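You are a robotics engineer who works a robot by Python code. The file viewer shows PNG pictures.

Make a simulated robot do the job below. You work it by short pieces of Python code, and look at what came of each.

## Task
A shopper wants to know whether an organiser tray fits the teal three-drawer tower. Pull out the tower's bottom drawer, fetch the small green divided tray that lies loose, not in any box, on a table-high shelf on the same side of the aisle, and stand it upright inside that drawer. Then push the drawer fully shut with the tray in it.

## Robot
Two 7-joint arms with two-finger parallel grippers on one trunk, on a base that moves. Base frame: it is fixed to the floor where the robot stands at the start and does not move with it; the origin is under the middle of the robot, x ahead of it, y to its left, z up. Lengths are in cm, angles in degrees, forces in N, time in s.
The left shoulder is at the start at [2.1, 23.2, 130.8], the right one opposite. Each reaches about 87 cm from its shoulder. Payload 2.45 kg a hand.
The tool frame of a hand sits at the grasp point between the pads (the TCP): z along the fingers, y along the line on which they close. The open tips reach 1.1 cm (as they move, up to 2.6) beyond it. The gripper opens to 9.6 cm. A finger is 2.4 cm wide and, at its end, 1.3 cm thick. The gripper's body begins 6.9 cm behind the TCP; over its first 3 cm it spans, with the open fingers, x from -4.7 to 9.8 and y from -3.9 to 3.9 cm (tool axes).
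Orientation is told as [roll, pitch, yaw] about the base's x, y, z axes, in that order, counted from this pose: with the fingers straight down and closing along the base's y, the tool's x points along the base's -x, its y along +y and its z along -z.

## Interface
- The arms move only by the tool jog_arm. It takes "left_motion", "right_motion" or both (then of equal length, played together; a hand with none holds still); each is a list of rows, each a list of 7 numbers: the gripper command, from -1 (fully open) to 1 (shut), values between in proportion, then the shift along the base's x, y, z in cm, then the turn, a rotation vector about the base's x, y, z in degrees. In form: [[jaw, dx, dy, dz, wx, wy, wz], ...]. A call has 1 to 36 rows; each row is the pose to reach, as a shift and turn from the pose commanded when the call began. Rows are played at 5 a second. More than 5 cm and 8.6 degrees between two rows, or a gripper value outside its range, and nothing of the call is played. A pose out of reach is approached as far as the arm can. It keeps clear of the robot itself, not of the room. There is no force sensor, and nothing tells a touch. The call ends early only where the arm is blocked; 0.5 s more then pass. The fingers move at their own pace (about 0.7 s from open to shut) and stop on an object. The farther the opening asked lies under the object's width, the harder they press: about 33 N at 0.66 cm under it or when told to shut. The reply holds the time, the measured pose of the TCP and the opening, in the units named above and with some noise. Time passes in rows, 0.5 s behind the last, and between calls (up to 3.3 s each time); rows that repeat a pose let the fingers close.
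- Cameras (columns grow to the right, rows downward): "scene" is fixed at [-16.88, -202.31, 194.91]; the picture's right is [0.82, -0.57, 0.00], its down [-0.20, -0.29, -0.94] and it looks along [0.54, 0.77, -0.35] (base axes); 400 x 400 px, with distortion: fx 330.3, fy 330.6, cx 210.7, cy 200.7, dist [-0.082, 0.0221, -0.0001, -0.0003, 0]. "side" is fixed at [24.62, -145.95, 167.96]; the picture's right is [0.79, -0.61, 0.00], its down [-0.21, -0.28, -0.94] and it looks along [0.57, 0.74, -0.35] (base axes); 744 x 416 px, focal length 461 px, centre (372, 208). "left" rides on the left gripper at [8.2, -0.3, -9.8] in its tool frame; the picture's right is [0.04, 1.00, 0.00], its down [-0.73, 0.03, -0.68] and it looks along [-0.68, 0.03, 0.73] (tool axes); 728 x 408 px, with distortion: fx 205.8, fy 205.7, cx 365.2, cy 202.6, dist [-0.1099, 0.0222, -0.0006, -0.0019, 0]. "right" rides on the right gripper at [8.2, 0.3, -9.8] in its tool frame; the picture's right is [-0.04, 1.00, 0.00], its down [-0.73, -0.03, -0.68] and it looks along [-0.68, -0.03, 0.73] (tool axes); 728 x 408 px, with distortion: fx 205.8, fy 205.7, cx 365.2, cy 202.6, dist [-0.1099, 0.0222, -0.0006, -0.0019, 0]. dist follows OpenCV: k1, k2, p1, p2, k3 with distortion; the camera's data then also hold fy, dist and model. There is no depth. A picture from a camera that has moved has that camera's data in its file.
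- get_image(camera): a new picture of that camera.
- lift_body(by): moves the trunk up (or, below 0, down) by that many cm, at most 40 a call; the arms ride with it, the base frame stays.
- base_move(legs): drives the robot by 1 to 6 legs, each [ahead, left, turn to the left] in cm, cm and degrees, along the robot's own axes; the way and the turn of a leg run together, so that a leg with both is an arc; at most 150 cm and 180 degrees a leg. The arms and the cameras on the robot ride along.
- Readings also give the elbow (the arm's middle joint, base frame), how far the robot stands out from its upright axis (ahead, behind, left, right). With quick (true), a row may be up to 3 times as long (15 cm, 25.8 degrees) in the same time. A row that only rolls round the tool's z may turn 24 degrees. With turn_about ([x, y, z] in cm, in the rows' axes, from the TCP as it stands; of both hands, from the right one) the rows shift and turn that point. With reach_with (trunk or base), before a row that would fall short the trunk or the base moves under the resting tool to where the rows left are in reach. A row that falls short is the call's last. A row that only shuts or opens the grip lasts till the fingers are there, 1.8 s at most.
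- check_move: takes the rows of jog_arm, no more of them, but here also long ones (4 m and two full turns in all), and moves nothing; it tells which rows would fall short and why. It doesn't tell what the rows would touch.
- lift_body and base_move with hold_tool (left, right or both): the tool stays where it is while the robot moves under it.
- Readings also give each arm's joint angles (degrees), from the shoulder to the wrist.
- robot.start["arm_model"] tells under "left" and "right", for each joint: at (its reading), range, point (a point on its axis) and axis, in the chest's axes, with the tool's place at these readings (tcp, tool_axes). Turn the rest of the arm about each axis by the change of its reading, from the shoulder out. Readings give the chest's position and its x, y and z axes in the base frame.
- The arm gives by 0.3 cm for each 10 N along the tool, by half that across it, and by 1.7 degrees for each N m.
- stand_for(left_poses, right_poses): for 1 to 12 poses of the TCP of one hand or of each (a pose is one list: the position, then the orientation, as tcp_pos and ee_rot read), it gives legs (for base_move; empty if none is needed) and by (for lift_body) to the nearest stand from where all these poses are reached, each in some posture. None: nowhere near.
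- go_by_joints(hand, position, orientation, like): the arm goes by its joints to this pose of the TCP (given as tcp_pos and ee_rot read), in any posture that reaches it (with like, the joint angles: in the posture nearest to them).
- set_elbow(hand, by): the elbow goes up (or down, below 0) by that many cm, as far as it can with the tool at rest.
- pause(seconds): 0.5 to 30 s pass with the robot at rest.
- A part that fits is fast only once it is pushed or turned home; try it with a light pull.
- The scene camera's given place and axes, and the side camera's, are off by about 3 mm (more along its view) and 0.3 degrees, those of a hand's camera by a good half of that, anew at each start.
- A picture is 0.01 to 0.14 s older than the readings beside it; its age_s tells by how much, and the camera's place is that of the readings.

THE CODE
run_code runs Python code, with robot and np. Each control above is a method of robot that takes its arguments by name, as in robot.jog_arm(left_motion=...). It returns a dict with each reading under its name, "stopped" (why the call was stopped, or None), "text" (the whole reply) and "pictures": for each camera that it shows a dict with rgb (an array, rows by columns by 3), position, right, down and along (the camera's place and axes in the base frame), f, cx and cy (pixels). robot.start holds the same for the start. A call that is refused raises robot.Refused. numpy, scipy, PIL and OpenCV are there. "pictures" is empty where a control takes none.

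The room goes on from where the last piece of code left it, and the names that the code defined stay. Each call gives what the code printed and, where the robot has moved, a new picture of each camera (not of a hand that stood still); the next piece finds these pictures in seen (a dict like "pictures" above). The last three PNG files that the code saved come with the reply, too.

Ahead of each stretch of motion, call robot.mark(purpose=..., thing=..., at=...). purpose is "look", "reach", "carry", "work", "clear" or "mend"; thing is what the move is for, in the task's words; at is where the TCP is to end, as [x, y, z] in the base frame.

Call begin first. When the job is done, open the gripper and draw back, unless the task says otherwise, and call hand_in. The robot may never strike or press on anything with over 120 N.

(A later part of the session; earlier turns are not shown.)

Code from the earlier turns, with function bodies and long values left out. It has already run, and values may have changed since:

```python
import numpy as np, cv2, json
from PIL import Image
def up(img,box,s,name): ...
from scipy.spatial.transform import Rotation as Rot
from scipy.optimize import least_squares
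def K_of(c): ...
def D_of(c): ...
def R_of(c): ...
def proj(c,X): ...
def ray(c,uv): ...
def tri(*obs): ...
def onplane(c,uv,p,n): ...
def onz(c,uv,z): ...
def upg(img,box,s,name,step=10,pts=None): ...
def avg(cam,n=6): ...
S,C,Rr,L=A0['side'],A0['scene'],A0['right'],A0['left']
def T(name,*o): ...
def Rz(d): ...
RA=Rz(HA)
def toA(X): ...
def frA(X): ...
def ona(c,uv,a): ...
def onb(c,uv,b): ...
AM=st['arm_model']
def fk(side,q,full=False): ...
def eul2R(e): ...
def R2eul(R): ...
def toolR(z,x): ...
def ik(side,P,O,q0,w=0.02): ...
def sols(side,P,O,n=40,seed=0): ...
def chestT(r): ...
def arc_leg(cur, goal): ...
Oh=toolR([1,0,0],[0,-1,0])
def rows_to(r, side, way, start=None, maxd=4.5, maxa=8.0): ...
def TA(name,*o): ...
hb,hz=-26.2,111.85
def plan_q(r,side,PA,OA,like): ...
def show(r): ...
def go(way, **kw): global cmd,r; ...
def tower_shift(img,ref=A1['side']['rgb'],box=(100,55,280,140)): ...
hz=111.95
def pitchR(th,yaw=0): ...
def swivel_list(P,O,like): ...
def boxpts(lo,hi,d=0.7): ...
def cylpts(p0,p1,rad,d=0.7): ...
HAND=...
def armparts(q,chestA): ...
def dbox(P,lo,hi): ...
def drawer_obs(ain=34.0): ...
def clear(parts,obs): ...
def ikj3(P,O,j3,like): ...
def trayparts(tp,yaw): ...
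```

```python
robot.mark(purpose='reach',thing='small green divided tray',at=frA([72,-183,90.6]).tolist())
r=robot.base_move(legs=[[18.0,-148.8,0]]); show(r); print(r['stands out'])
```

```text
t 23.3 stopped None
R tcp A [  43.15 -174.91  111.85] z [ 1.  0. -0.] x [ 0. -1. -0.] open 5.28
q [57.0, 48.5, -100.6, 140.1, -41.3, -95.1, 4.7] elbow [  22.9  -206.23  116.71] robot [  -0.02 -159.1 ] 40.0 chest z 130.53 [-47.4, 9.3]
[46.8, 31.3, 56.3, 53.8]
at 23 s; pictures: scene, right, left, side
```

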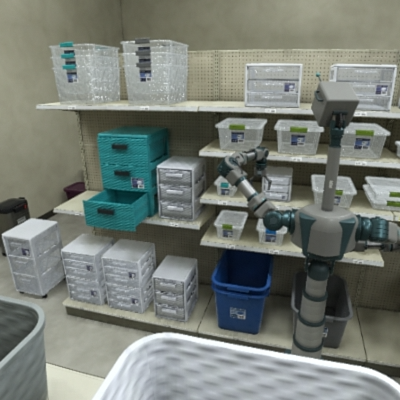

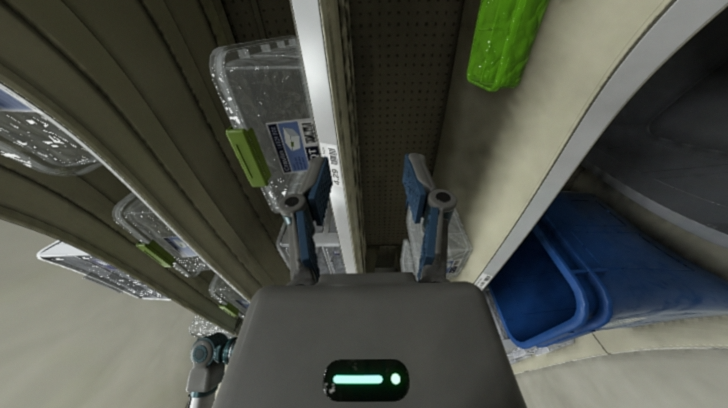

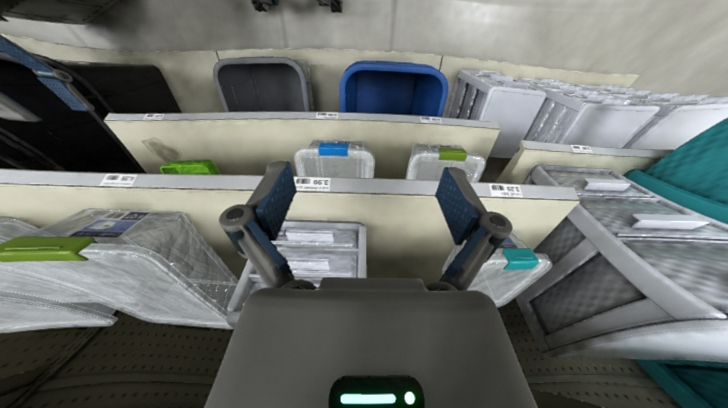

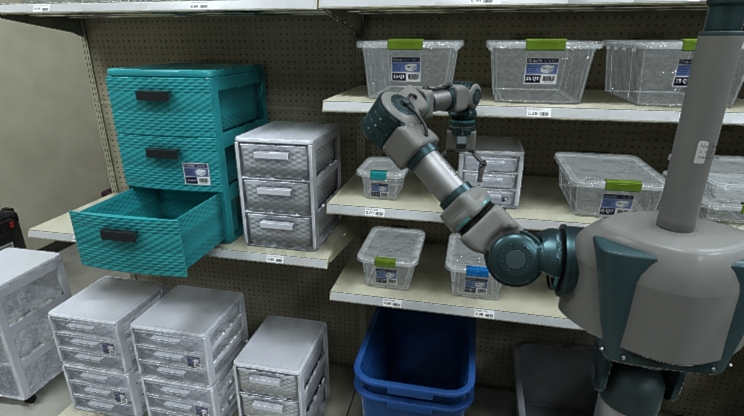

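```python
R3=avg('right',3); L3=avg('left',3)
def bright(img,g=0.6): return (255*(img/255.)**g).astype(np.uint8)
upg(bright(R3['rgb']),(270,0,570,200),4,'a.png')
upg(L3['rgb'],(90,100,340,200),5,'b.png')
```

```text
at 23 s; pictures: a.png, b.png
```

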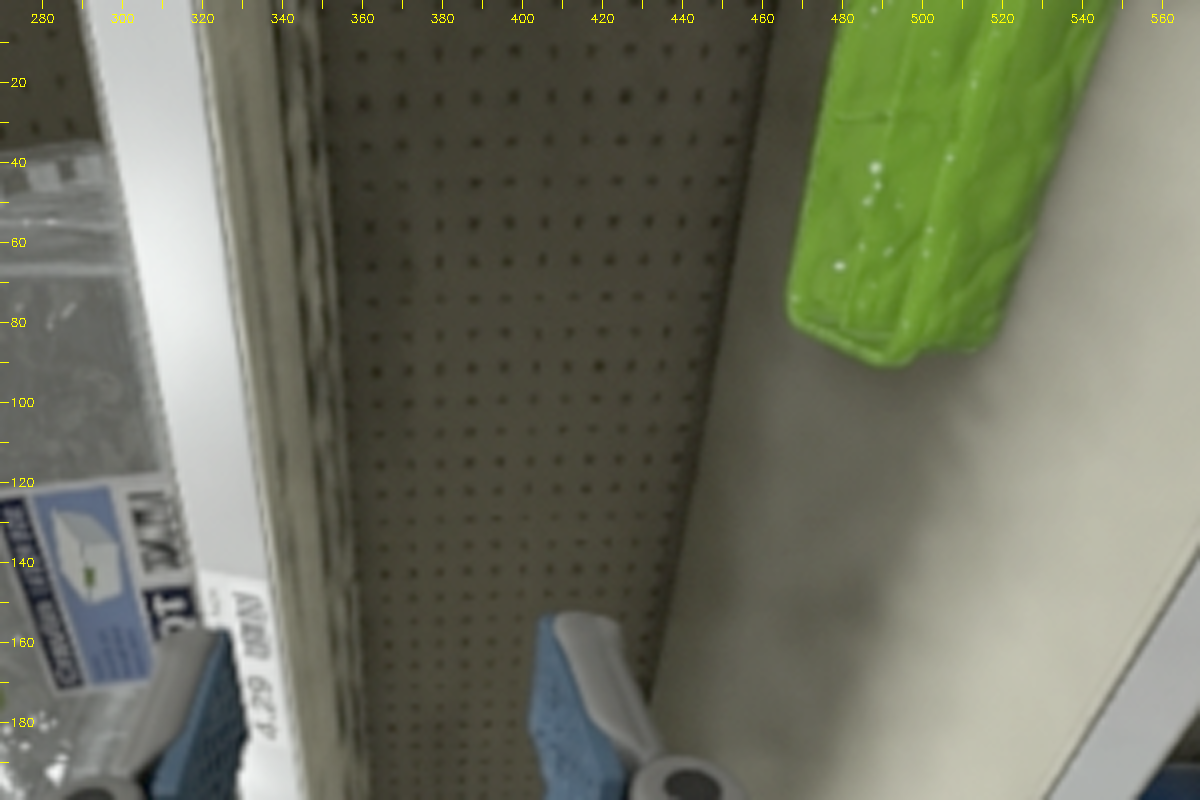

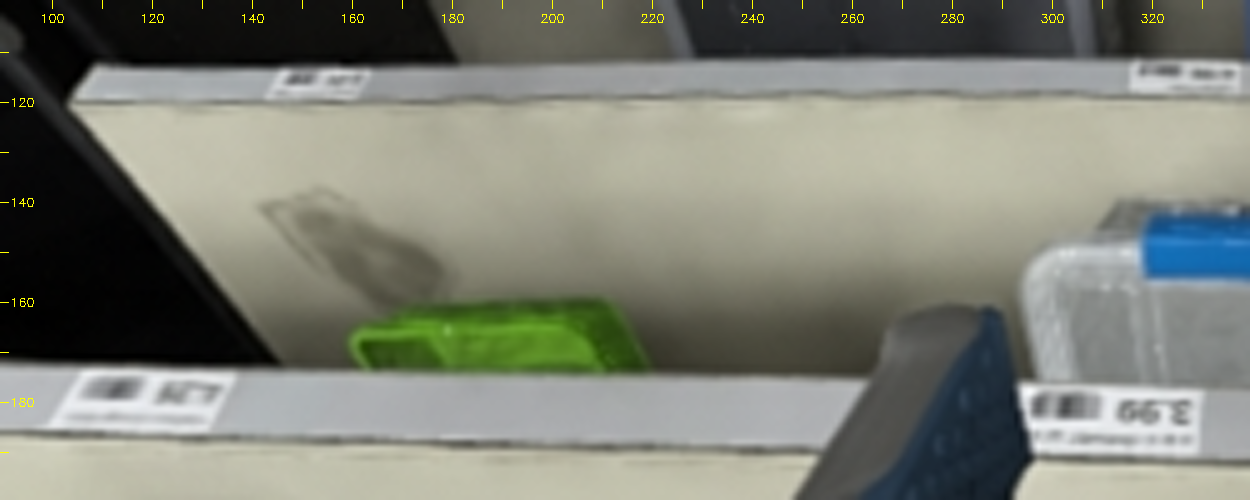

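```python
TA('label top right',(R3,(319,141.8)),(L3,(99,184.7)))
TA('label bottom right',(R3,(335.5,144.3)),(L3,(106.5,173.3)))
TA('tray bottom front left',(R3,(517,86)),(L3,(211,159.5)))
TA('tray rim front left',(R3,(493,90.5)),(L3,(204,164)))
TA('shelf right corner',(L3,(103,120)),(S,(730,335.7)))
for uv in [(319,5),(327,80),(335,140)]: print('rail bottom',ona(R3,uv,56.0))
for uv in [(349,5),(355,80),(359,140)]: print('rear underside',ona(R3,uv,100),ona(R3,uv,90))
for uv in [(568,137),(531,198)]: print('edge',toA(onz(R3,uv,86.2)))
for uv in [(130,120),(250,118.3),(330,118.3)]: print('edgeL',toA(onz(L3,uv,86.2)))
print(toA(R3['position']))
```

```text
label top right [  55.5  -172.49  117.31] [-0.2  -0.08  0.18 -0.2 ]
label bottom right [  54.58 -172.5   115.21] [ 0.35  0.16 -0.34  0.42]
tray bottom front left [  69.12 -175.2    86.57] [ 0.27  0.23 -0.31  0.64]
tray rim front left [  68.18 -174.6    91.06] [ 0.5   0.4  -0.58  1.11]
shelf right corner [  55.72 -204.73   86.21] [-0.83  1.03 -0.81  1.14]
rail bottom [  56.   -184.82  115.23]
rail bottom [  56.   -178.88  115.42]
rail bottom [  56.   -172.37  115.48]
rear underside [ 100.   -187.85  115.18] [  90.   -187.13  114.62]
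rear underside [ 100.   -170.34  114.98] [  90.   -172.25  114.45]
rear underside [ 100.   -151.23  115.  ] [  90.   -156.01  114.46]
edge [  55.97 -172.4    86.2 ]
edge [  55.91 -162.15   86.2 ]
edgeL [  55.28 -195.58   86.2 ]
edgeL [  55.36 -156.95   86.2 ]
edgeL [  55.28 -133.91   86.2 ]
[  33.37 -183.05  111.45]
at 23 s; pictures: none, as the robot has not moved
```

```python
r=robot.lift_body(by=-16); show(r); print(r['chest axes'],r['stands out'])
cmd=(np.array(r['right_tcp_pos']),eul2R(r['right_ee_rot']))
way=[(0.3,[59,-183.2,96],pitchR(45))]
rows=rows_to(r,'right',[(x[0],frA(x[1]),RA@x[2]) for x in way],start=cmd); print(len(rows)); print(robot.check_move(right_motion=rows)['text'])
```

```text
t 25.8 stopped None
R tcp A [  43.24 -174.9    95.9 ] z [ 1.  0. -0.] x [ 0. -1. -0.] open 5.28
q [19.4, 43.5, -58.7, 142.2, -48.4, -75.1, -17.3] elbow [  11.93 -204.52   89.48] robot [  -0.01 -159.12] 40.0 chest z 114.53 [-31.4, 25.3]
[[0.7629, 0.643, -0.0673], [-0.6445, 0.7646, -0.0008], [0.0509, 0.044, 0.9977]] [46.7, 31.3, 56.5, 52.6]
13
every row is in reach
at 26 s; pictures: scene, right, left, side
```

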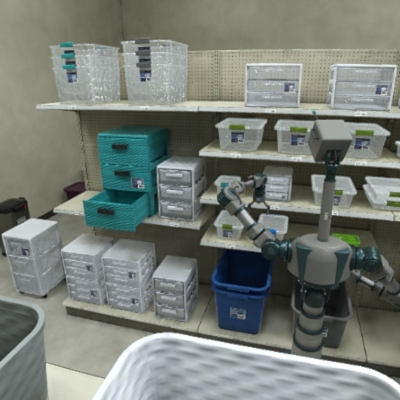

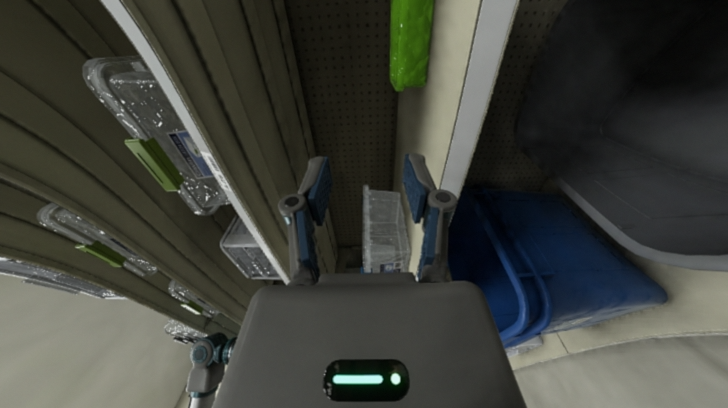

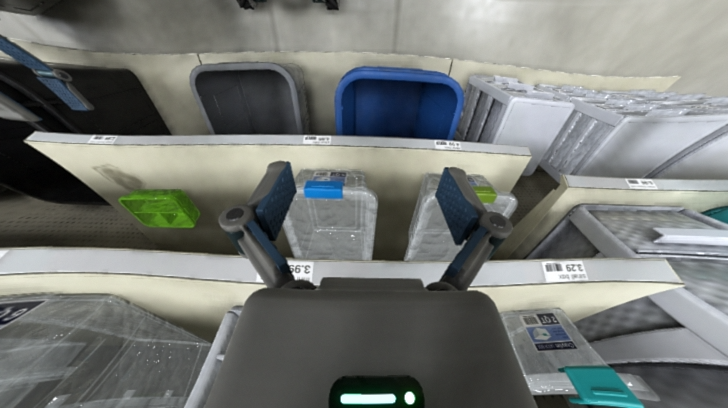

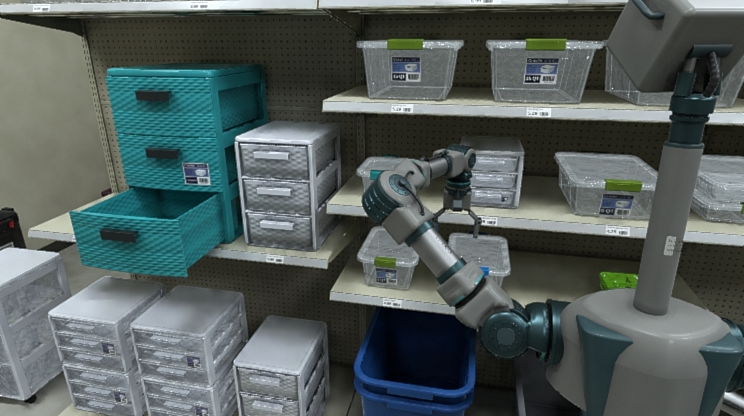

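```python
L4=avg('left',3); R4=avg('right',3)
go([(0.3,[60,-183.2,96],pitchR(45))])
R5=avg('right',4)
upg(bright(R5['rgb'],0.8),(220,0,520,200),4,'a.png')
upg(bright(L4['rgb'],0.8),(105,175,215,240),10,'b.png',step=5)
```

```text
t 28.9 stopped None
R tcp A [  60.01 -183.34   95.86] z [ 0.71  0.01 -0.7 ] x [0.7  0.   0.71] open 3.38
q [73.6, 52.9, -71.3, 113.1, 41.2, -72.2, -119.0] elbow [  25.57 -208.15  107.71] robot [  -0.01 -159.12] 40.0 chest z 114.44 [-31.4, 25.3]
[]
at 29 s; pictures: scene, right, side, a.png, b.png
```

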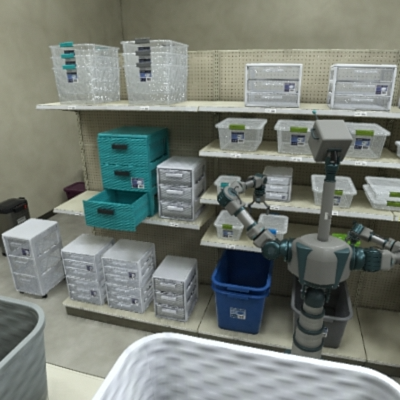

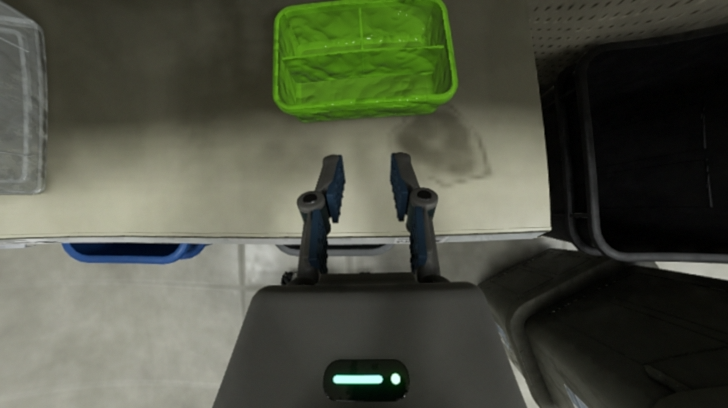

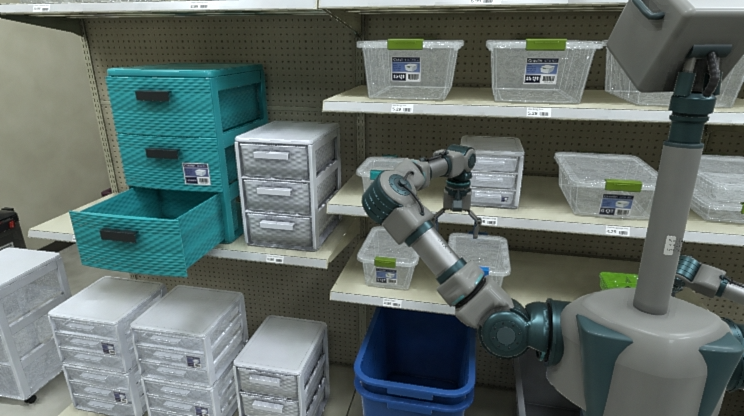

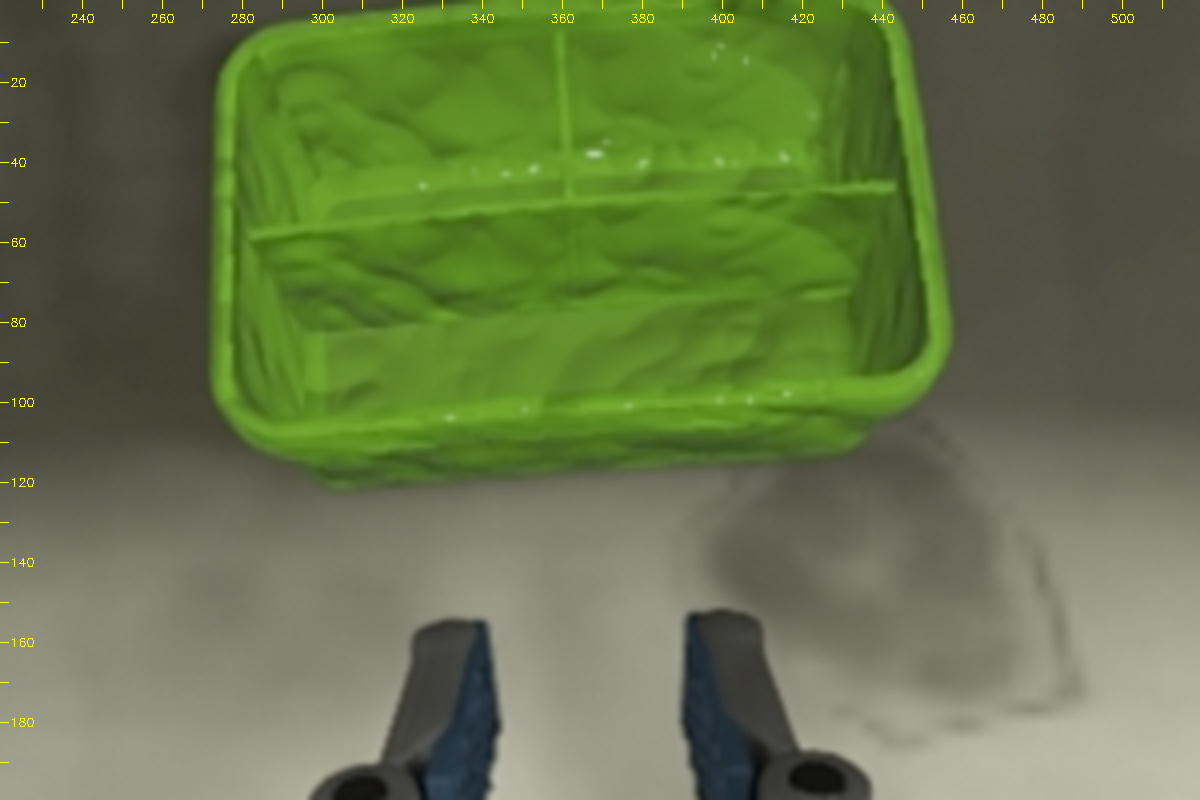

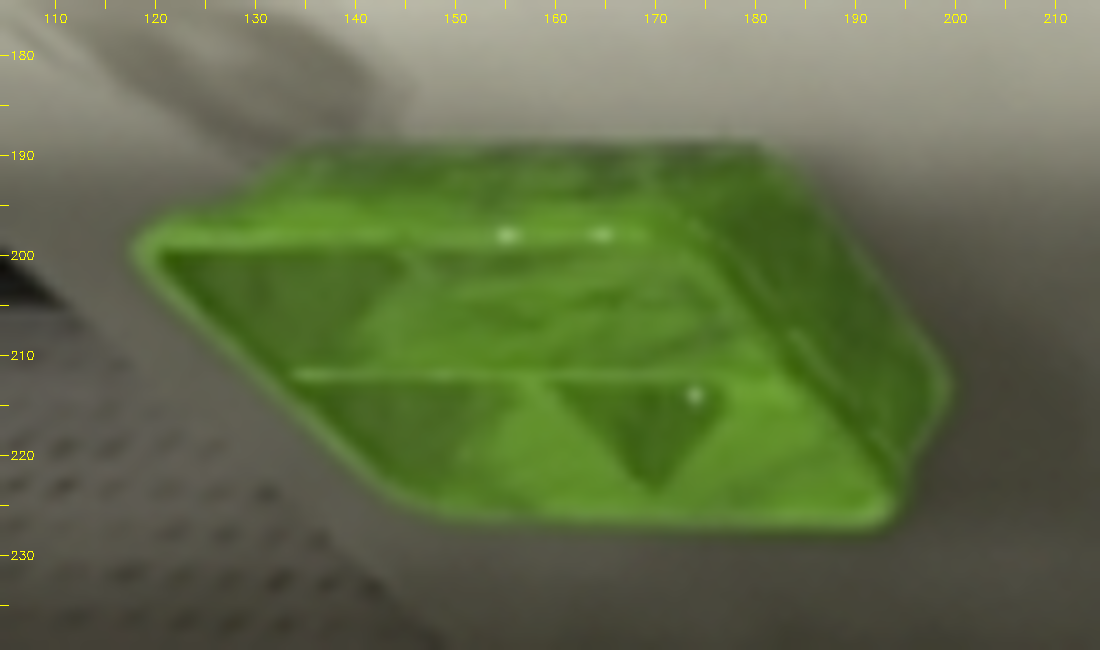

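```python
TA('long div right end',(R5,(443,46)),(L4,(133.3,212)))
TA('T junction',(R5,(361.7,49.7)),(L4,(159,212)))
TA('cross back end',(R5,(359.3,7.5)),(L4,(170,223.5)))
TA('bottom front left',(R5,(301,121.3)),(L4,(181,189)),(R3,(517,86)))
for z in (90.3,90.8):
  for nm,uv in [('T',(361.7,49.7)),('back',(359.3,7.5)),('ld L',(282,58.5)),('ld R',(443,46))]: print(z,nm,toA(onz(R5,uv,z)))
for nm,uv in [('rim front L',(300,107)),('rim front R',(430,96.5)),('left',(273,90)),('left',(274.5,25)),('right',(456.5,78)),('right',(447,12)),('back in',(320,7)),('back out',(320,1))]: print(nm,toA(onz(R5,uv,91.1)))
for nm,uv in [('floor ld L',(300,82.3)),('floor ld R',(425,72.3)),('bot',(310,121.3)),('bot',(425,112.5))]: print(nm,toA(onz(R5,uv,86.5)))
upg(bright(R4['rgb'],0.8),(370,0,460,110),9,'a.png')
print(toA(R4['position']),toA(R5['position']))
```

```text
long div right end [  74.49 -191.04   90.56] [0.01 0.1  0.03 0.34]
T junction [  74.65 -183.13   90.06] [0.02 0.11 0.03 0.37]
cross back end [  79.81 -182.99   90.02] [ 0.02  0.17 -0.    0.62]
bottom front left [  69.27 -175.53   86.22] [-2.5  -0.48 -0.63  1.1   2.45 -2.05]
90.3 T [  74.46 -183.14   90.3 ]
90.3 back [  79.51 -183.     90.3 ]
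90.3 ld L [  74.1  -175.16   90.3 ]
90.3 ld R [  74.73 -191.15   90.3 ]
90.8 T [  74.03 -183.15   90.8 ]
90.8 back [  78.94 -183.02   90.8 ]
90.8 ld L [  73.68 -175.39   90.8 ]
90.8 ld R [  74.29 -190.95   90.8 ]
rim front L [  68.28 -177.44   91.1 ]
rim front R [  68.84 -189.18   91.1 ]
left [  70.19 -174.79   91.1 ]
left [  77.33 -174.57   91.1 ]
right [  70.69 -191.79   91.1 ]
right [  77.88 -191.59   91.1 ]
back in [  78.97 -179.14   91.1 ]
back out [  79.7  -179.13   91.1 ]
floor ld L [  73.91 -175.7    86.5 ]
floor ld R [  74.55 -190.25   86.5 ]
bot [  69.   -176.98   86.5 ]
bot [  69.58 -189.91   86.5 ]
[  33.28 -183.17   95.6 ] [  58.72 -183.75  108.55]
at 29 s; pictures: a.png
```

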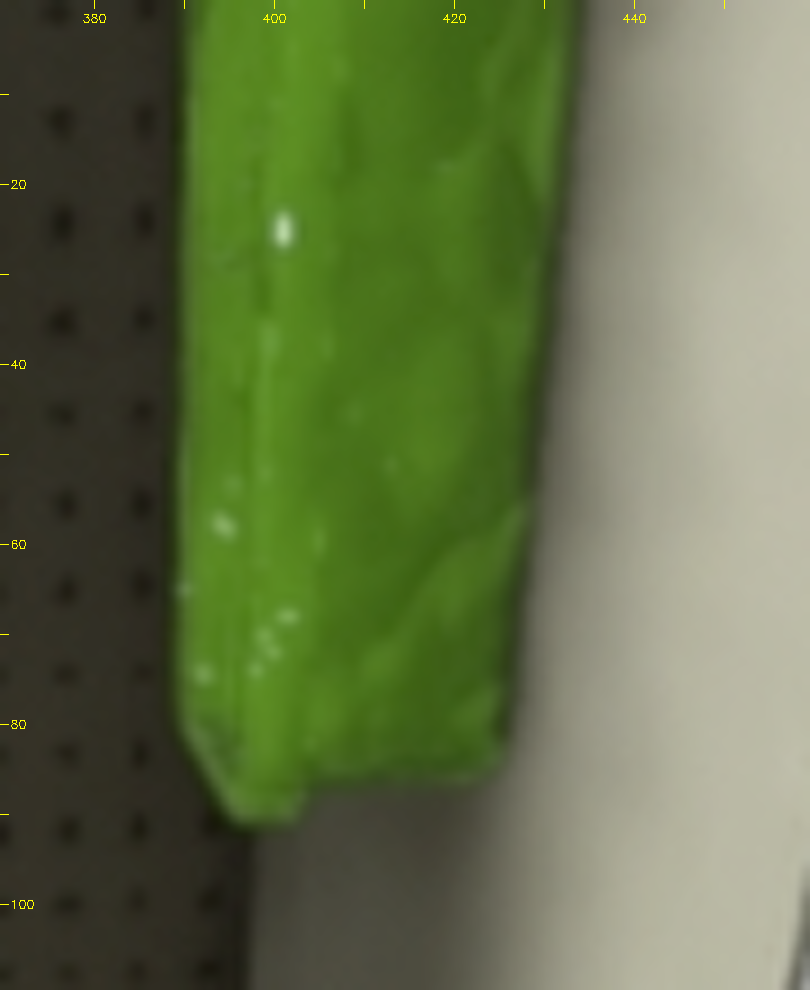

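```python
O=eul2R(r['right_ee_rot']); P=np.array(r['right_tcp_pos'])
print(proj(R5,[P+O@np.array(v) for v in ([1.2,1.69,2.6],[1.2,-1.69,2.6],[-1.2,1.69,2.6],[-1.2,-1.69,2.6],[1.2,1.69,2.45],[1.2,-1.69,2.45])]))
yw=2.2; tb=-183.08
path=[(64,95.4,48),(68,94.8,50),(71.5,94.2,49),(74.1,93.5,46),(75.3,92.1,42),(76.0,91.1,39),(76.35,90.6,37)]
def armA(r,PA,OA,like):
    cp,cR=chestT(r); Ra=RA.T@cR; ca=toA(cp)
    q,e=ikj3(Ra.T@(np.array(PA)-ca),Ra.T@OA,like[2],np.array(like,float))
    return q,e,{k:v@Ra.T+ca for k,v in armparts(q,np.zeros(3)).items() if k!='tray'}
obs={'upper':([54.7,-210,115],[100,-83,118])}
q=np.array(r['right_joint angles'])
for a,z,th in path:
    q,e,pa=armA(r,[a,tb,z],pitchR(th,yw),q); print(a,q.round(0),round(e,2),clear(pa,obs))
way=[(0.4,[a,tb-(76.35-a)*0.02,z],pitchR(th,yw*min(1,(a-60)/10)),1) for a,z,th in path]
print(robot.check_move(right_motion=rows_to(r,'right',[(x[0],frA(x[1]),RA@x[2],1) for x in way],start=cmd))['text'])
print(toA(cmd[0]),toA(r['right_tcp_pos']),Rot.from_matrix(RA.T@eul2R(r['right_ee_rot'])@cmd[1].T@RA).as_rotvec(degrees=True))
```

```text
[[389.52 151.76]
 [339.68 153.48]
 [388.37 180.31]
 [343.53 181.72]
 [389.73 152.86]
 [339.47 154.59]]
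64 [  73.   49.  -71.  104.   39.  -66. -123.] 0.0 {'upper': (2.3, 'wrist')}
68 [  73.   45.  -71.   95.   37.  -61. -126.] 0.0 {'upper': (1.4, 'wrist')}
71.5 [  74.   40.  -71.   85.   40.  -58. -131.] 0.0 {'upper': (1.5, 'wrist')}
74.1 [  76.   35.  -71.   75.   45.  -57. -138.] 0.0 {'upper': (1.7, 'wrist')}
75.3 [  77.   31.  -71.   68.   49.  -58. -143.] 0.0 {'upper': (2.3, 'wrist')}
76.0 [  78.   29.  -71.   62.   52.  -59. -147.] 0.0 {'upper': (2.8, 'wrist')}
76.35 [  78.   27.  -71.   58.   54.  -59. -150.] 0.0 {'upper': (3.0, 'wrist')}
every row is in reach
[  60.  -183.2   96. ] [  60.01 -183.34   95.86] [ 0.35 -0.2   0.35]
at 29 s; pictures: scene, side
```

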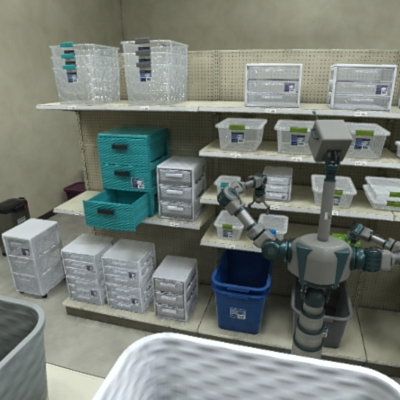

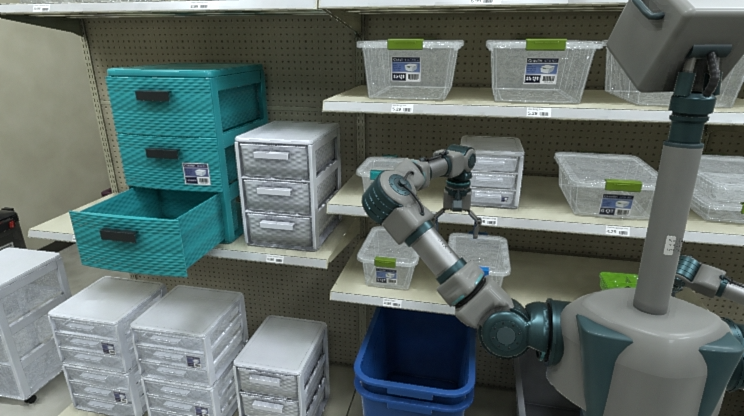

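```python
tb=-182.82
path=[(63.5,95.5,50),(67.6,94.85,54),(71.4,94.25,53),(74.1,93.45,49),(75.3,92.15,43),(76.0,91.2,39),(76.3,90.75,37)]
way=[(0.4,[a,tb-(76.35-a)*0.02,z],pitchR(th,yw*min(1,(a-60)/10)),1) for a,z,th in path]
go(way)
R6=avg('right',3)
upg(bright(R6['rgb'],0.8),(240,90,490,290),5,'a.png')
```

```text
t 30.7 stopped None
R tcp A [  76.3  -182.74   90.8 ] z [ 0.6   0.03 -0.8 ] x [0.8  0.04 0.6 ] open 2.87
q [79.4, 28.4, -73.9, 60.5, 55.5, -58.8, -147.7] elbow [  34.19 -196.59  107.41] robot [  -0.01 -159.12] 40.0 chest z 114.53 [-31.4, 25.3]
[]
at 31 s; pictures: scene, right, side, a.png
```

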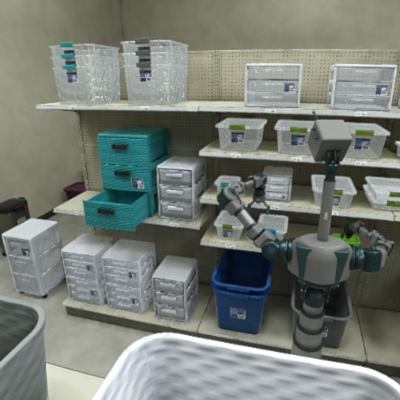

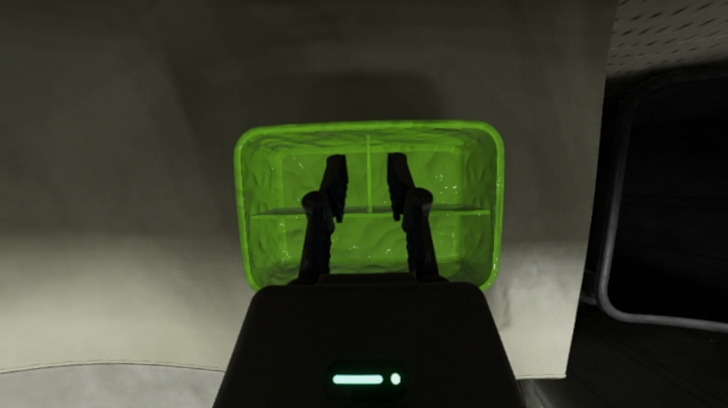

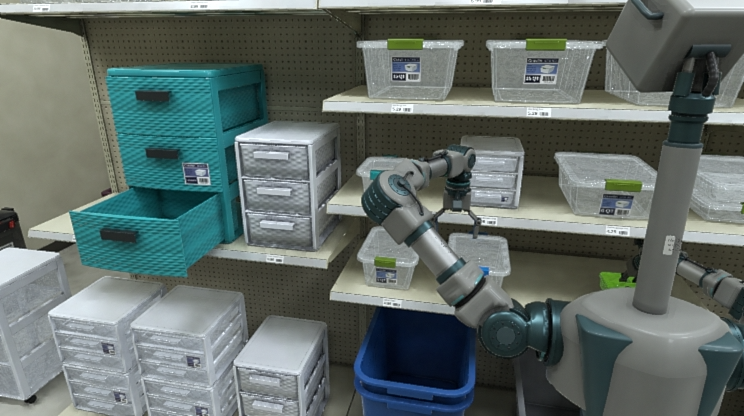

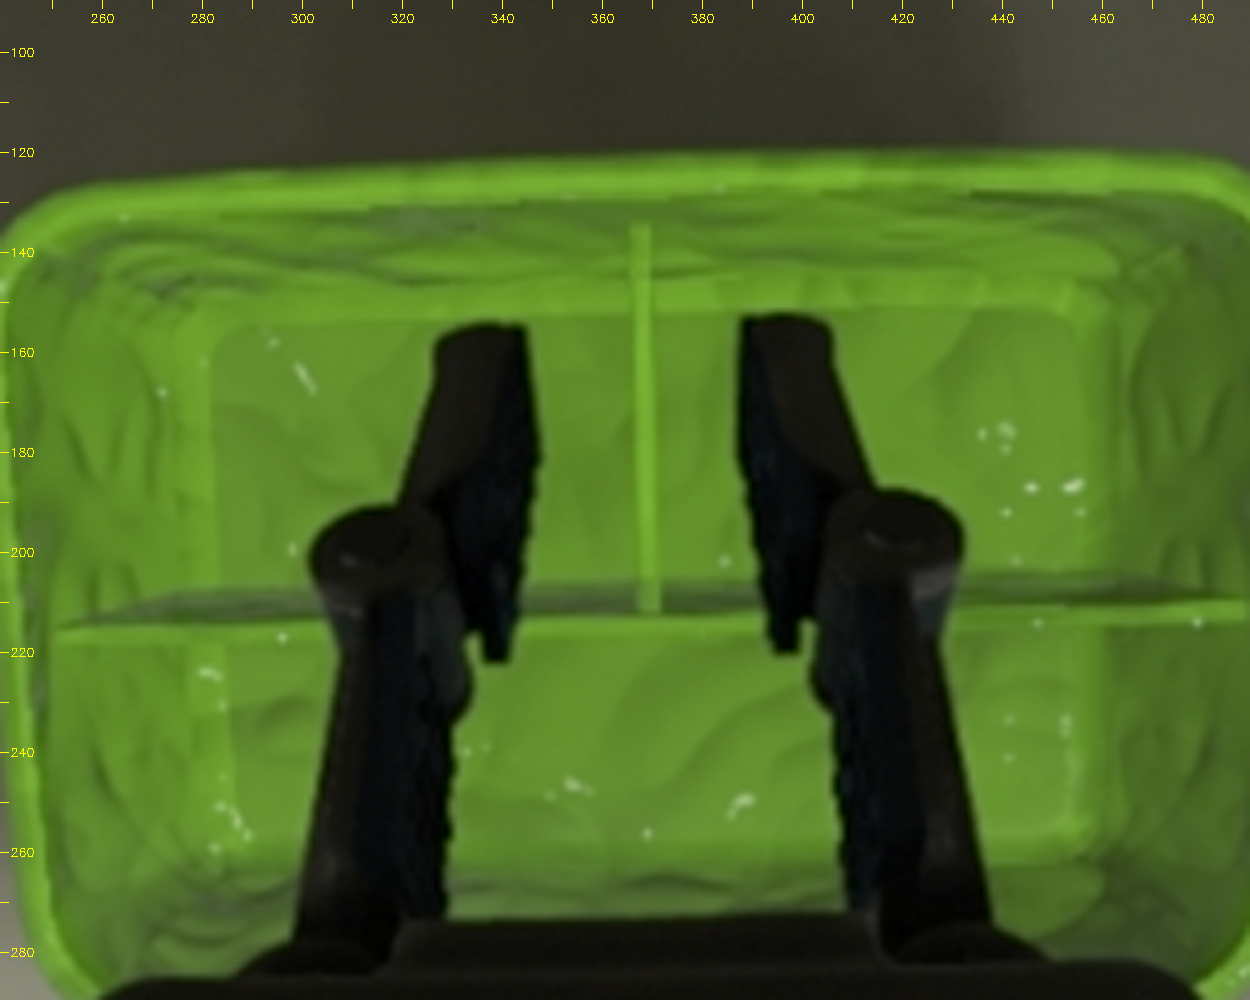

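```python
TA('T',(R5,(361.7,49.7)),(R6,(369.5,214.3)))
TA('back end',(R5,(359.3,7.5)),(R6,(367.5,134)))
TA('ld L',(R5,(282,58.5)),(R6,(250,217)))
TA('ld R',(R5,(443,46)),(R6,(490,212)))
TA('floor ld L',(R5,(300.5,82.3)),(R6,(283,208)))
O=RA.T@eul2R(r['right_ee_rot']); P=toA(r['right_tcp_pos'])
for v in ([1.2,0,2.55],[-1.2,0,2.55],[-1.2,0,0]): print(P+O@v)
```

```text
T [  74.74 -183.08   89.96] [-0.45  0.03  0.3  -0.01]
back end [  80.03 -182.9    89.84] [-0.83  0.06  0.52 -0.01]
ld L [  74.4  -174.84   90.01] [-1.67 -0.31  1.16  0.08]
ld R [  75.   -191.3    90.01] [ 0.34 -0.11 -0.24  0.03]
floor ld L [  74.51 -175.36   85.66] [-0.83 -0.09  0.62  0.03]
[  78.8  -182.63   89.49]
[  76.89 -182.72   88.04]
[  75.35 -182.78   90.07]
at 31 s; pictures: none, as the robot has not moved
```

```python
Og=pitchR(37,yw); tb=-183.05
go([(0.65,[76.6,tb,90.35],Og,1),(1,[76.6,tb,90.35],Og,1),(1,[76.6,tb,90.35],Og,1)])
Rg=robot.get_image(camera='right')['pictures']['right']; Pg=toA(r['right_tcp_pos']); Ogm=RA.T@eul2R(r['right_ee_rot'])
robot.mark(purpose='carry',thing='small green divided tray, into the bottom drawer',at=frA([46,-22,104]).tolist())
go([(1,[76.5,tb,91.2],Og,1),(1,[75.8,tb,91.9],Og,1)])
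R7=avg('right',3)
Image.fromarray(np.vstack([cv2.resize(bright(x['rgb'],0.8)[90:310,200:540],None,fx=3,fy=3) for x in (Rg,R7)])).save('a.png')
```

```text
t 31.5 stopped None
R tcp A [  76.57 -183.03   90.42] z [ 0.6   0.03 -0.8 ] x [0.8  0.03 0.6 ] open 0.33
q [79.1, 27.9, -73.6, 58.7, 56.3, -58.0, -148.9] elbow [  34.46 -196.04  107.44] robot [  -0.01 -159.12] 40.0 chest z 114.53 [-31.4, 25.3]
[]
t 32.5 stopped None
R tcp A [  75.83 -182.92   91.84] z [ 0.6   0.03 -0.8 ] x [0.8  0.03 0.6 ] open 0.33
q [79.8, 29.8, -73.4, 63.0, 55.8, -60.3, -146.9] elbow [  34.18 -197.2   108.01] robot [  -0.01 -159.12] 40.0 chest z 114.53 [-31.4, 25.3]
[]
at 32 s; pictures: scene, right, side, a.png
```

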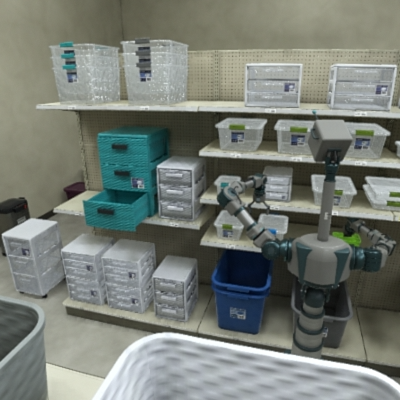

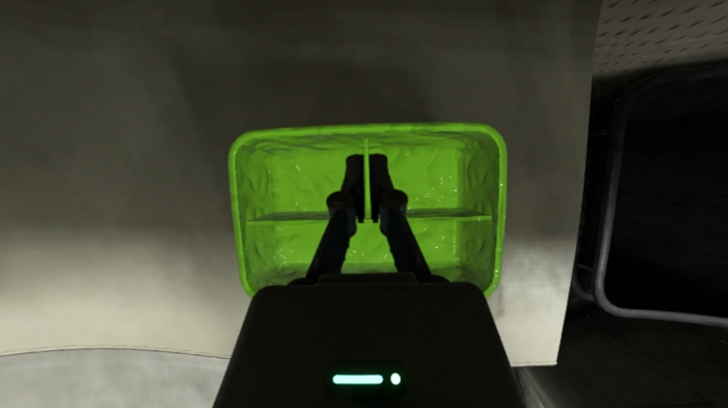

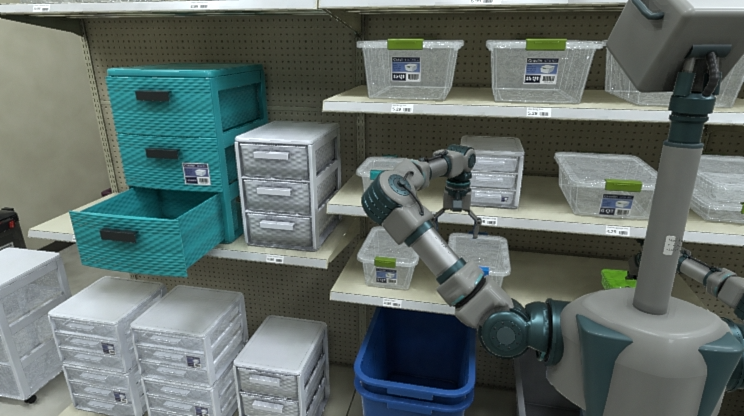

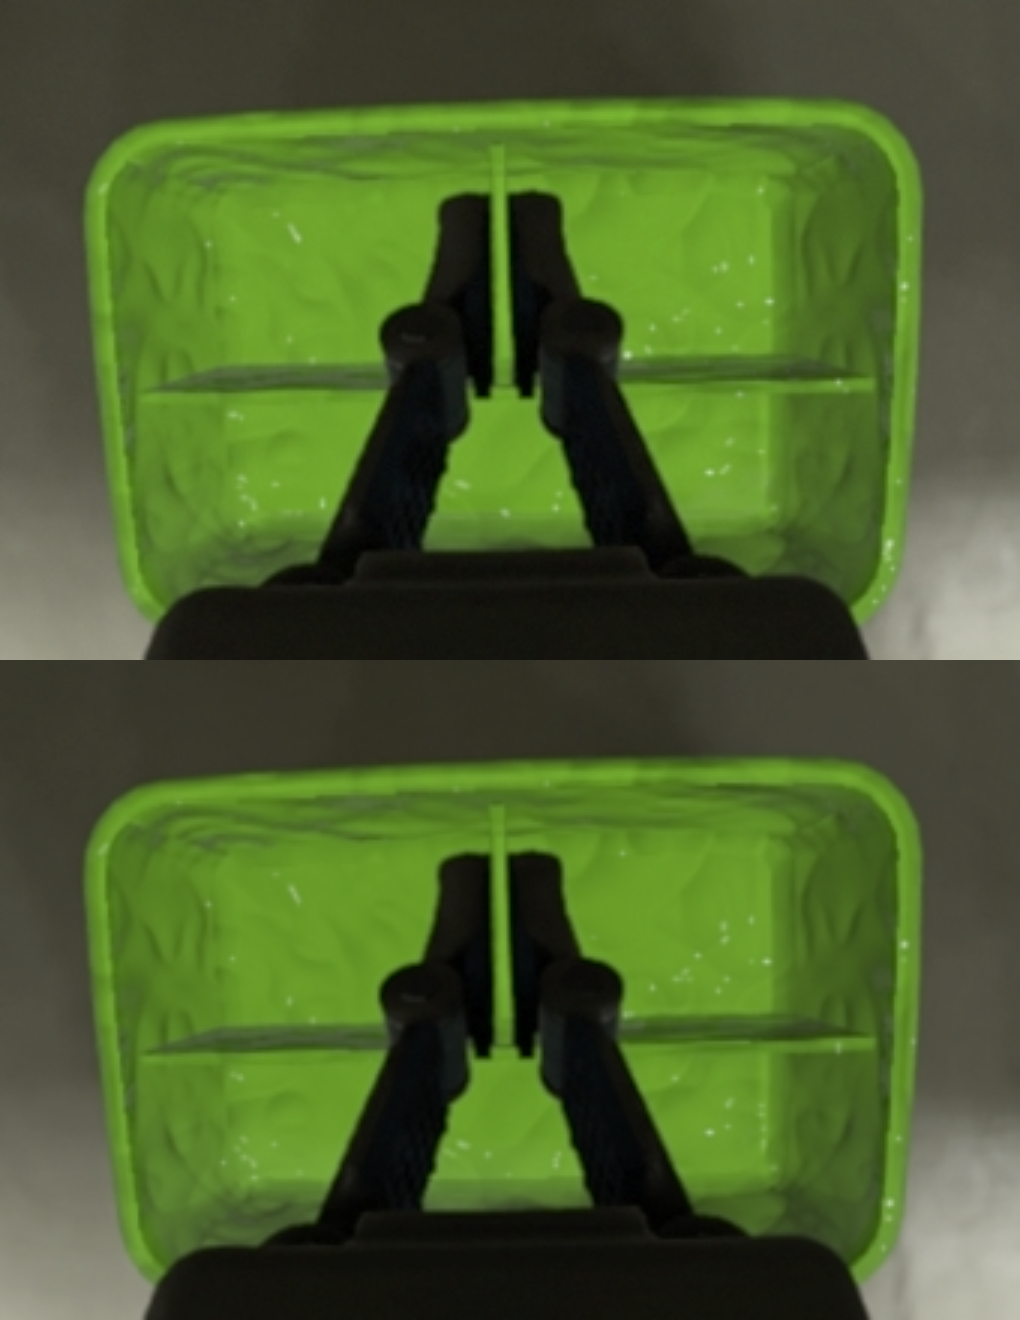

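```python
print(Pg,Ogm)
def trayparts(tp,yaw): return boxpts([-8.5,-8.9,-4.3],[4.3,8.9,0.7])@Rz(yaw).T+tp
HAND.pop('tray',None)
for yaw,tp,stands,like in [(-90,[46.5,-35,103.8],[(-8,-5),(-8,8),(-2,0),(-14,0)],[70,30,-100,70,50,-90,-50]),(90,[46.5,-18,103.8],[(-8,-15),(-8,-28),(-2,-20),(-14,-20)],[80,10,-100,60,-50,50,-60])]:
  for aa,bb in stands:
   for j3 in (-70,-90,-110):
    chA=np.array([aa+0.5,bb,139.5]); q,e=ikj3(np.array(tp)-chA,pitchR(37,yaw),j3,np.array(like,float))
    pa=armparts(q,chA); pa['tray']=trayparts(tp,yaw); cl=clear(pa,drawer_obs())
    print(yaw,aa,bb,q.round(0),round(e,1),{k:v[0] for k,v in cl.items()},cl['front'][1])
```

```text
[  76.57 -183.03   90.42] [[ 0.8   0.04  0.6 ]
 [ 0.03 -1.    0.03]
 [ 0.6  -0.01 -0.8 ]]
-90 -8 -5 [  58.   28.  -70.   75.   34. -111.  -52.] 0.0 {'front': 0.3, 'wallR': 3.7, 'wallL': 7.1, 'upper': 5.2, 'uh': 6.5} fore
-90 -8 -5 [  70.   30.  -90.   75.   50. -103.  -43.] 0.0 {'front': 2.7, 'wallR': 3.7, 'wallL': 7.2, 'upper': 5.0, 'uh': 6.5} fore
-90 -8 -5 [  81.   28. -110.   75.   65.  -94.  -37.] 0.0 {'front': 3.5, 'wallR': 3.7, 'wallL': 7.2, 'upper': 5.0, 'uh': 6.5} fore
-90 -8 8 [  58.   41.  -70.   74.   36. -101.  -60.] 0.0 {'front': 1.0, 'wallR': 3.7, 'wallL': 7.1, 'upper': 5.5, 'uh': 6.5} fore
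-90 -8 8 [ 70.  43. -90.  74.  49. -95. -53.] 0.0 {'front': 1.9, 'wallR': 3.7, 'wallL': 7.1, 'upper': 5.3, 'uh': 6.5} fore
-90 -8 8 [  81.   41. -110.   74.   61.  -87.  -48.] 0.0 {'front': 2.8, 'wallR': 3.7, 'wallL': 7.1, 'upper': 5.1, 'uh': 6.5} fore
-90 -2 0 [  54.   41.  -70.   92.   37. -112.  -47.] 0.0 {'front': 0.5, 'wallR': 3.7, 'wallL': 7.1, 'upper': 5.1, 'uh': 6.5} fore
-90 -2 0 [  67.   43.  -90.   92.   50. -105.  -39.] 0.0 {'front': 3.1, 'wallR': 3.7, 'wallL': 7.2, 'upper': 5.0, 'uh': 6.5} fore
-90 -2 0 [  81.   41. -110.   92.   61.  -96.  -32.] 0.0 {'front': 3.6, 'wallR': 3.7, 'wallL': 7.3, 'upper': 5.0, 'uh': 6.5} tray
-90 -14 0 [  63.   24.  -70.   54.   33. -100.  -63.] 0.0 {'front': 0.9, 'wallR': 3.7, 'wallL': 7.2, 'upper': 5.6, 'uh': 6.6} fore
-90 -14 0 [ 72.  25. -90.  54.  49. -94. -56.] 0.0 {'front': 1.7, 'wallR': 3.7, 'wallL': 7.1, 'upper': 5.4, 'uh': 6.5} fore
-90 -14 0 [  80.   24. -110.   54.   66.  -87.  -52.] 0.0 {'front': 2.3, 'wallR': 3.7, 'wallL': 7.1, 'upper': 5.2, 'uh': 6.5} fore
90 -8 -15 [ 58.  25. -70.  74. -90.  62. -54.] 0.0 {'front': 0.2, 'wallR': 1.7, 'wallL': 3.7, 'upper': 5.4, 'uh': 8.7} fore
90 -8 -15 [ 70.  27. -90.  74. -74.  51. -56.] 0.0 {'front': 2.7, 'wallR': 4.0, 'wallL': 3.7, 'upper': 5.5, 'uh': 8.6} fore
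90 -8 -15 [  81.   25. -110.   74.  -55.   41.  -62.] 0.0 {'front': 3.6, 'wallR': 4.7, 'wallL': 3.7, 'upper': 5.8, 'uh': 8.4} tray
90 -8 -28 [ 59.   7. -70.  62. -98.  61. -47.] 0.0 {'front': 0.1, 'wallR': 1.0, 'wallL': 3.7, 'upper': 5.2, 'uh': 8.6} fore
90 -8 -28 [ 70.   9. -90.  62. -79.  50. -48.] 0.0 {'front': 2.7, 'wallR': 3.1, 'wallL': 3.7, 'upper': 5.2, 'uh': 8.6} fore
90 -8 -28 [  80.    7. -110.   62.  -57.   39.  -54.] 0.0 {'front': 3.6, 'wallR': 3.9, 'wallL': 3.7, 'upper': 5.4, 'uh': 8.4} tray
90 -2 -20 [  54.   25.  -70.   87. -100.   61.  -39.] 0.0 {'front': -0.4, 'wallR': 0.1, 'wallL': 3.7, 'upper': 5.0, 'uh': 8.3} fore
90 -2 -20 [ 67.  27. -90.  87. -88.  48. -38.] 0.0 {'front': 3.2, 'wallR': 2.3, 'wallL': 3.7, 'upper': 5.0, 'uh': 8.3} fore
90 -2 -20 [  81.   25. -110.   87.  -72.   35.  -42.] 0.0 {'front': 3.6, 'wallR': 3.5, 'wallL': 3.7, 'upper': 5.1, 'uh': 8.4} tray
90 -14 -20 [ 64.   9. -70.  47. -86.  64. -65.] 0.0 {'front': 0.9, 'wallR': 3.8, 'wallL': 3.7, 'upper': 5.9, 'uh': 8.4} fore
90 -14 -20 [ 72.  11. -90.  47. -66.  56. -67.] 0.0 {'front': 2.4, 'wallR': 5.0, 'wallL': 3.7, 'upper': 6.0, 'uh': 8.3} fore
90 -14 -20 [  79.    9. -110.   47.  -44.   49.  -73.] 0.0 {'front': 3.6, 'wallR': 6.0, 'wallL': 3.7, 'upper': 6.3, 'uh': 7.9} tray
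at 32 s; pictures: none, as the robot has not moved
```

```python
for aa,bb in [(-11,-2),(-11,6),(-8,6)]:
  print(aa,bb)
  for tp,yaw in [([aa+47,bb-24,125],0),([45.8,-34.5,124],-90),([46.2,-34.7,113],-90),([48,-35,103.8],-90)]:
   for j3 in (-80,-105):
    chA=np.array([aa+0.5,bb,139.5]); q,e=ikj3(np.array(tp)-chA,pitchR(37,yaw),j3,np.array([70,30,-100,70,50,-90,-50 if yaw else -120.]))
    pa=armparts(q,chA); pa['tray']=trayparts(tp,yaw); cl=clear(pa,drawer_obs())
    print('  ',tp,q.round(0),round(e,1),{k:v[0] for k,v in cl.items()})
path=[(73.5,91.9),(70,91.9),(66,91.9),(62,91.9),(58,92),(54,92.3),(50.5,93.3),(48.3,95.5),(47.3,98),(47,100)]
q=np.array(r['right_joint angles'])
for a,z in path:
    q,e,pa=armA(r,[a,tb,z],Og,q); print(a,q.round(0),round(e,2),clear(pa,{'upper':([54.7,-210,115],[100,-83,118])}))
way=[(1,[a,tb,z],Og,1) for a,z in path]
print(robot.check_move(right_motion=rows_to(r,'right',[(x[0],frA(x[1]),RA@x[2],1) for x in way],start=cmd))['text'])
```

```text
-11 -2
   [36, -26, 125] [  84.   62.  -80.  132.   57.  -82. -110.] 0.0 {'front': 3.2, 'wallR': 9.1, 'wallL': 8.2, 'upper': 17.2, 'uh': 15.7}
   [36, -26, 125] [ 106.   62. -105.  132.   60.  -73. -104.] 0.0 {'front': 3.2, 'wallR': 9.1, 'wallL': 8.2, 'upper': 17.2, 'uh': 15.7}
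   [45.8, -34.5, 124] [  91.   34.  -91.   79.   63. -115.  -52.] 0.1 {'front': 3.6, 'wallR': 5.3, 'wallL': 16.3, 'upper': 2.8, 'uh': 4.2}
   [45.8, -34.5, 124] [ 100.   33. -105.   79.   73. -108.  -49.] 0.0 {'front': 3.6, 'wallR': 5.3, 'wallL': 16.3, 'upper': 2.8, 'uh': 4.2}
   [46.2, -34.7, 113] [  74.   32.  -80.   75.   48. -112.  -53.] 0.0 {'front': 3.3, 'wallR': 4.0, 'wallL': 11.9, 'upper': 4.4, 'uh': 3.8}
   [46.2, -34.7, 113] [  88.   32. -105.   75.   66. -100.  -46.] 0.0 {'front': 3.3, 'wallR': 4.0, 'wallL': 11.8, 'upper': 4.4, 'uh': 3.6}
   [48, -35, 103.8] [  66.   26.  -80.   60.   41. -101.  -56.] 0.0 {'front': 2.0, 'wallR': 3.7, 'wallL': 7.1, 'upper': 3.8, 'uh': 5.5}
   [48, -35, 103.8] [  78.   25. -105.   60.   61.  -91.  -48.] 0.0 {'front': 3.6, 'wallR': 3.7, 'wallL': 7.1, 'upper': 3.6, 'uh': 5.4}
-11 6
   [36, -18, 125] [  84.   62.  -80.  132.   57.  -82. -110.] 0.0 {'front': 3.2, 'wallR': 16.6, 'wallL': 4.2, 'upper': 17.2, 'uh': 15.7}
   [36, -18, 125] [ 106.   62. -105.  132.   60.  -73. -104.] 0.0 {'front': 3.2, 'wallR': 16.6, 'wallL': 4.2, 'upper': 17.2, 'uh': 15.7}
   [45.8, -34.5, 124] [  86.   42.  -81.   79.   53. -115.  -63.] 0.0 {'front': 3.6, 'wallR': 5.3, 'wallL': 16.3, 'upper': 2.8, 'uh': 4.2}
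   [45.8, -34.5, 124] [ 100.   41. -105.   79.   69. -105.  -57.] 0.0 {'front': 3.6, 'wallR': 5.3, 'wallL': 16.3, 'upper': 2.8, 'uh': 4.2}
   [46.2, -34.7, 113] [  74.   40.  -80.   74.   47. -106.  -60.] 0.0 {'front': 3.3, 'wallR': 4.0, 'wallL': 12.0, 'upper': 4.4, 'uh': 4.0}
   [46.2, -34.7, 113] [  88.   40. -105.   74.   63.  -96.  -53.] 0.0 {'front': 3.3, 'wallR': 4.0, 'wallL': 11.9, 'upper': 4.4, 'uh': 3.8}
   [48, -35, 103.8] [ 66.  33. -80.  59.  42. -95. -61.] 0.0 {'front': 2.1, 'wallR': 3.7, 'wallL': 7.2, 'upper': 4.1, 'uh': 5.5}
   [48, -35, 103.8] [  78.   33. -105.   59.   60.  -87.  -55.] 0.0 {'front': 3.3, 'wallR': 3.7, 'wallL': 7.1, 'upper': 3.8, 'uh': 5.5}
-8 6
   [39, -18, 125] [  84.   62.  -80.  132.   57.  -82. -110.] 0.0 {'front': 3.2, 'wallR': 16.6, 'wallL': 4.2, 'upper': 14.2, 'uh': 12.8}
   [39, -18, 125] [ 106.   62. -105.  132.   60.  -73. -104.] 0.0 {'front': 3.2, 'wallR': 16.6, 'wallL': 4.2, 'upper': 14.2, 'uh': 12.8}
   [45.8, -34.5, 124] [  89.   47.  -87.   87.   59. -115.  -57.] 0.1 {'front': 3.6, 'wallR': 5.3, 'wallL': 16.3, 'upper': 2.8, 'uh': 4.2}
   [45.8, -34.5, 124] [ 101.   46. -105.   87.   69. -107.  -53.] 0.0 {'front': 3.6, 'wallR': 5.3, 'wallL': 16.3, 'upper': 2.8, 'uh': 4.2}
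   [46.2, -34.7, 113] [  72.   45.  -80.   83.   48. -109.  -56.] 0.0 {'front': 3.3, 'wallR': 4.0, 'wallL': 11.9, 'upper': 4.4, 'uh': 3.9}
   [46.2, -34.7, 113] [  88.   44. -105.   83.   63.  -99.  -49.] 0.0 {'front': 3.3, 'wallR': 4.0, 'wallL': 11.8, 'upper': 4.4, 'uh': 3.7}
   [48, -35, 103.8] [ 65.  38. -80.  70.  42. -98. -57.] 0.0 {'front': 2.2, 'wallR': 3.7, 'wallL': 7.1, 'upper': 3.9, 'uh': 5.5}
   [48, -35, 103.8] [  78.   38. -105.   70.   59.  -89.  -50.] 0.0 {'front': 3.6, 'wallR': 3.7, 'wallL': 7.1, 'upper': 3.7, 'uh': 5.4}
73.5 [  79.   33.  -73.   70.   54.  -62. -143.] 0.0 {'upper': (1.5, 'wrist')}
70 [  77.   38.  -73.   81.   52.  -65. -137.] 0.0 {'upper': (1.3, 'wrist')}
66 [  75.   43.  -73.   92.   50.  -68. -132.] 0.0 {'upper': (1.2, 'wrist')}
62 [  74.   48.  -73.  102.   49.  -70. -127.] 0.0 {'upper': (2.3, 'wrist')}
58 [  72.   52.  -73.  111.   47.  -73. -122.] 0.0 {'upper': (5.2, 'wrist')}
54 [  71.   57.  -73.  120.   46.  -75. -118.] 0.0 {'upper': (6.7, 'cam')}
50.5 [  72.   60.  -73.  128.   46.  -78. -115.] 0.0 {'upper': (6.6, 'cam')}
48.3 [  75.   62.  -73.  133.   49.  -81. -113.] 0.0 {'upper': (6.5, 'cam')}
47.3 [  79.   63.  -73.  135.   53.  -83. -112.] 0.0 {'upper': (5.8, 'cam')}
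47 [  83.   63.  -73.  135.   57.  -84. -112.] 0.0 {'upper': (5.0, 'cam')}
every row is in reach
at 32 s; pictures: scene, side
```

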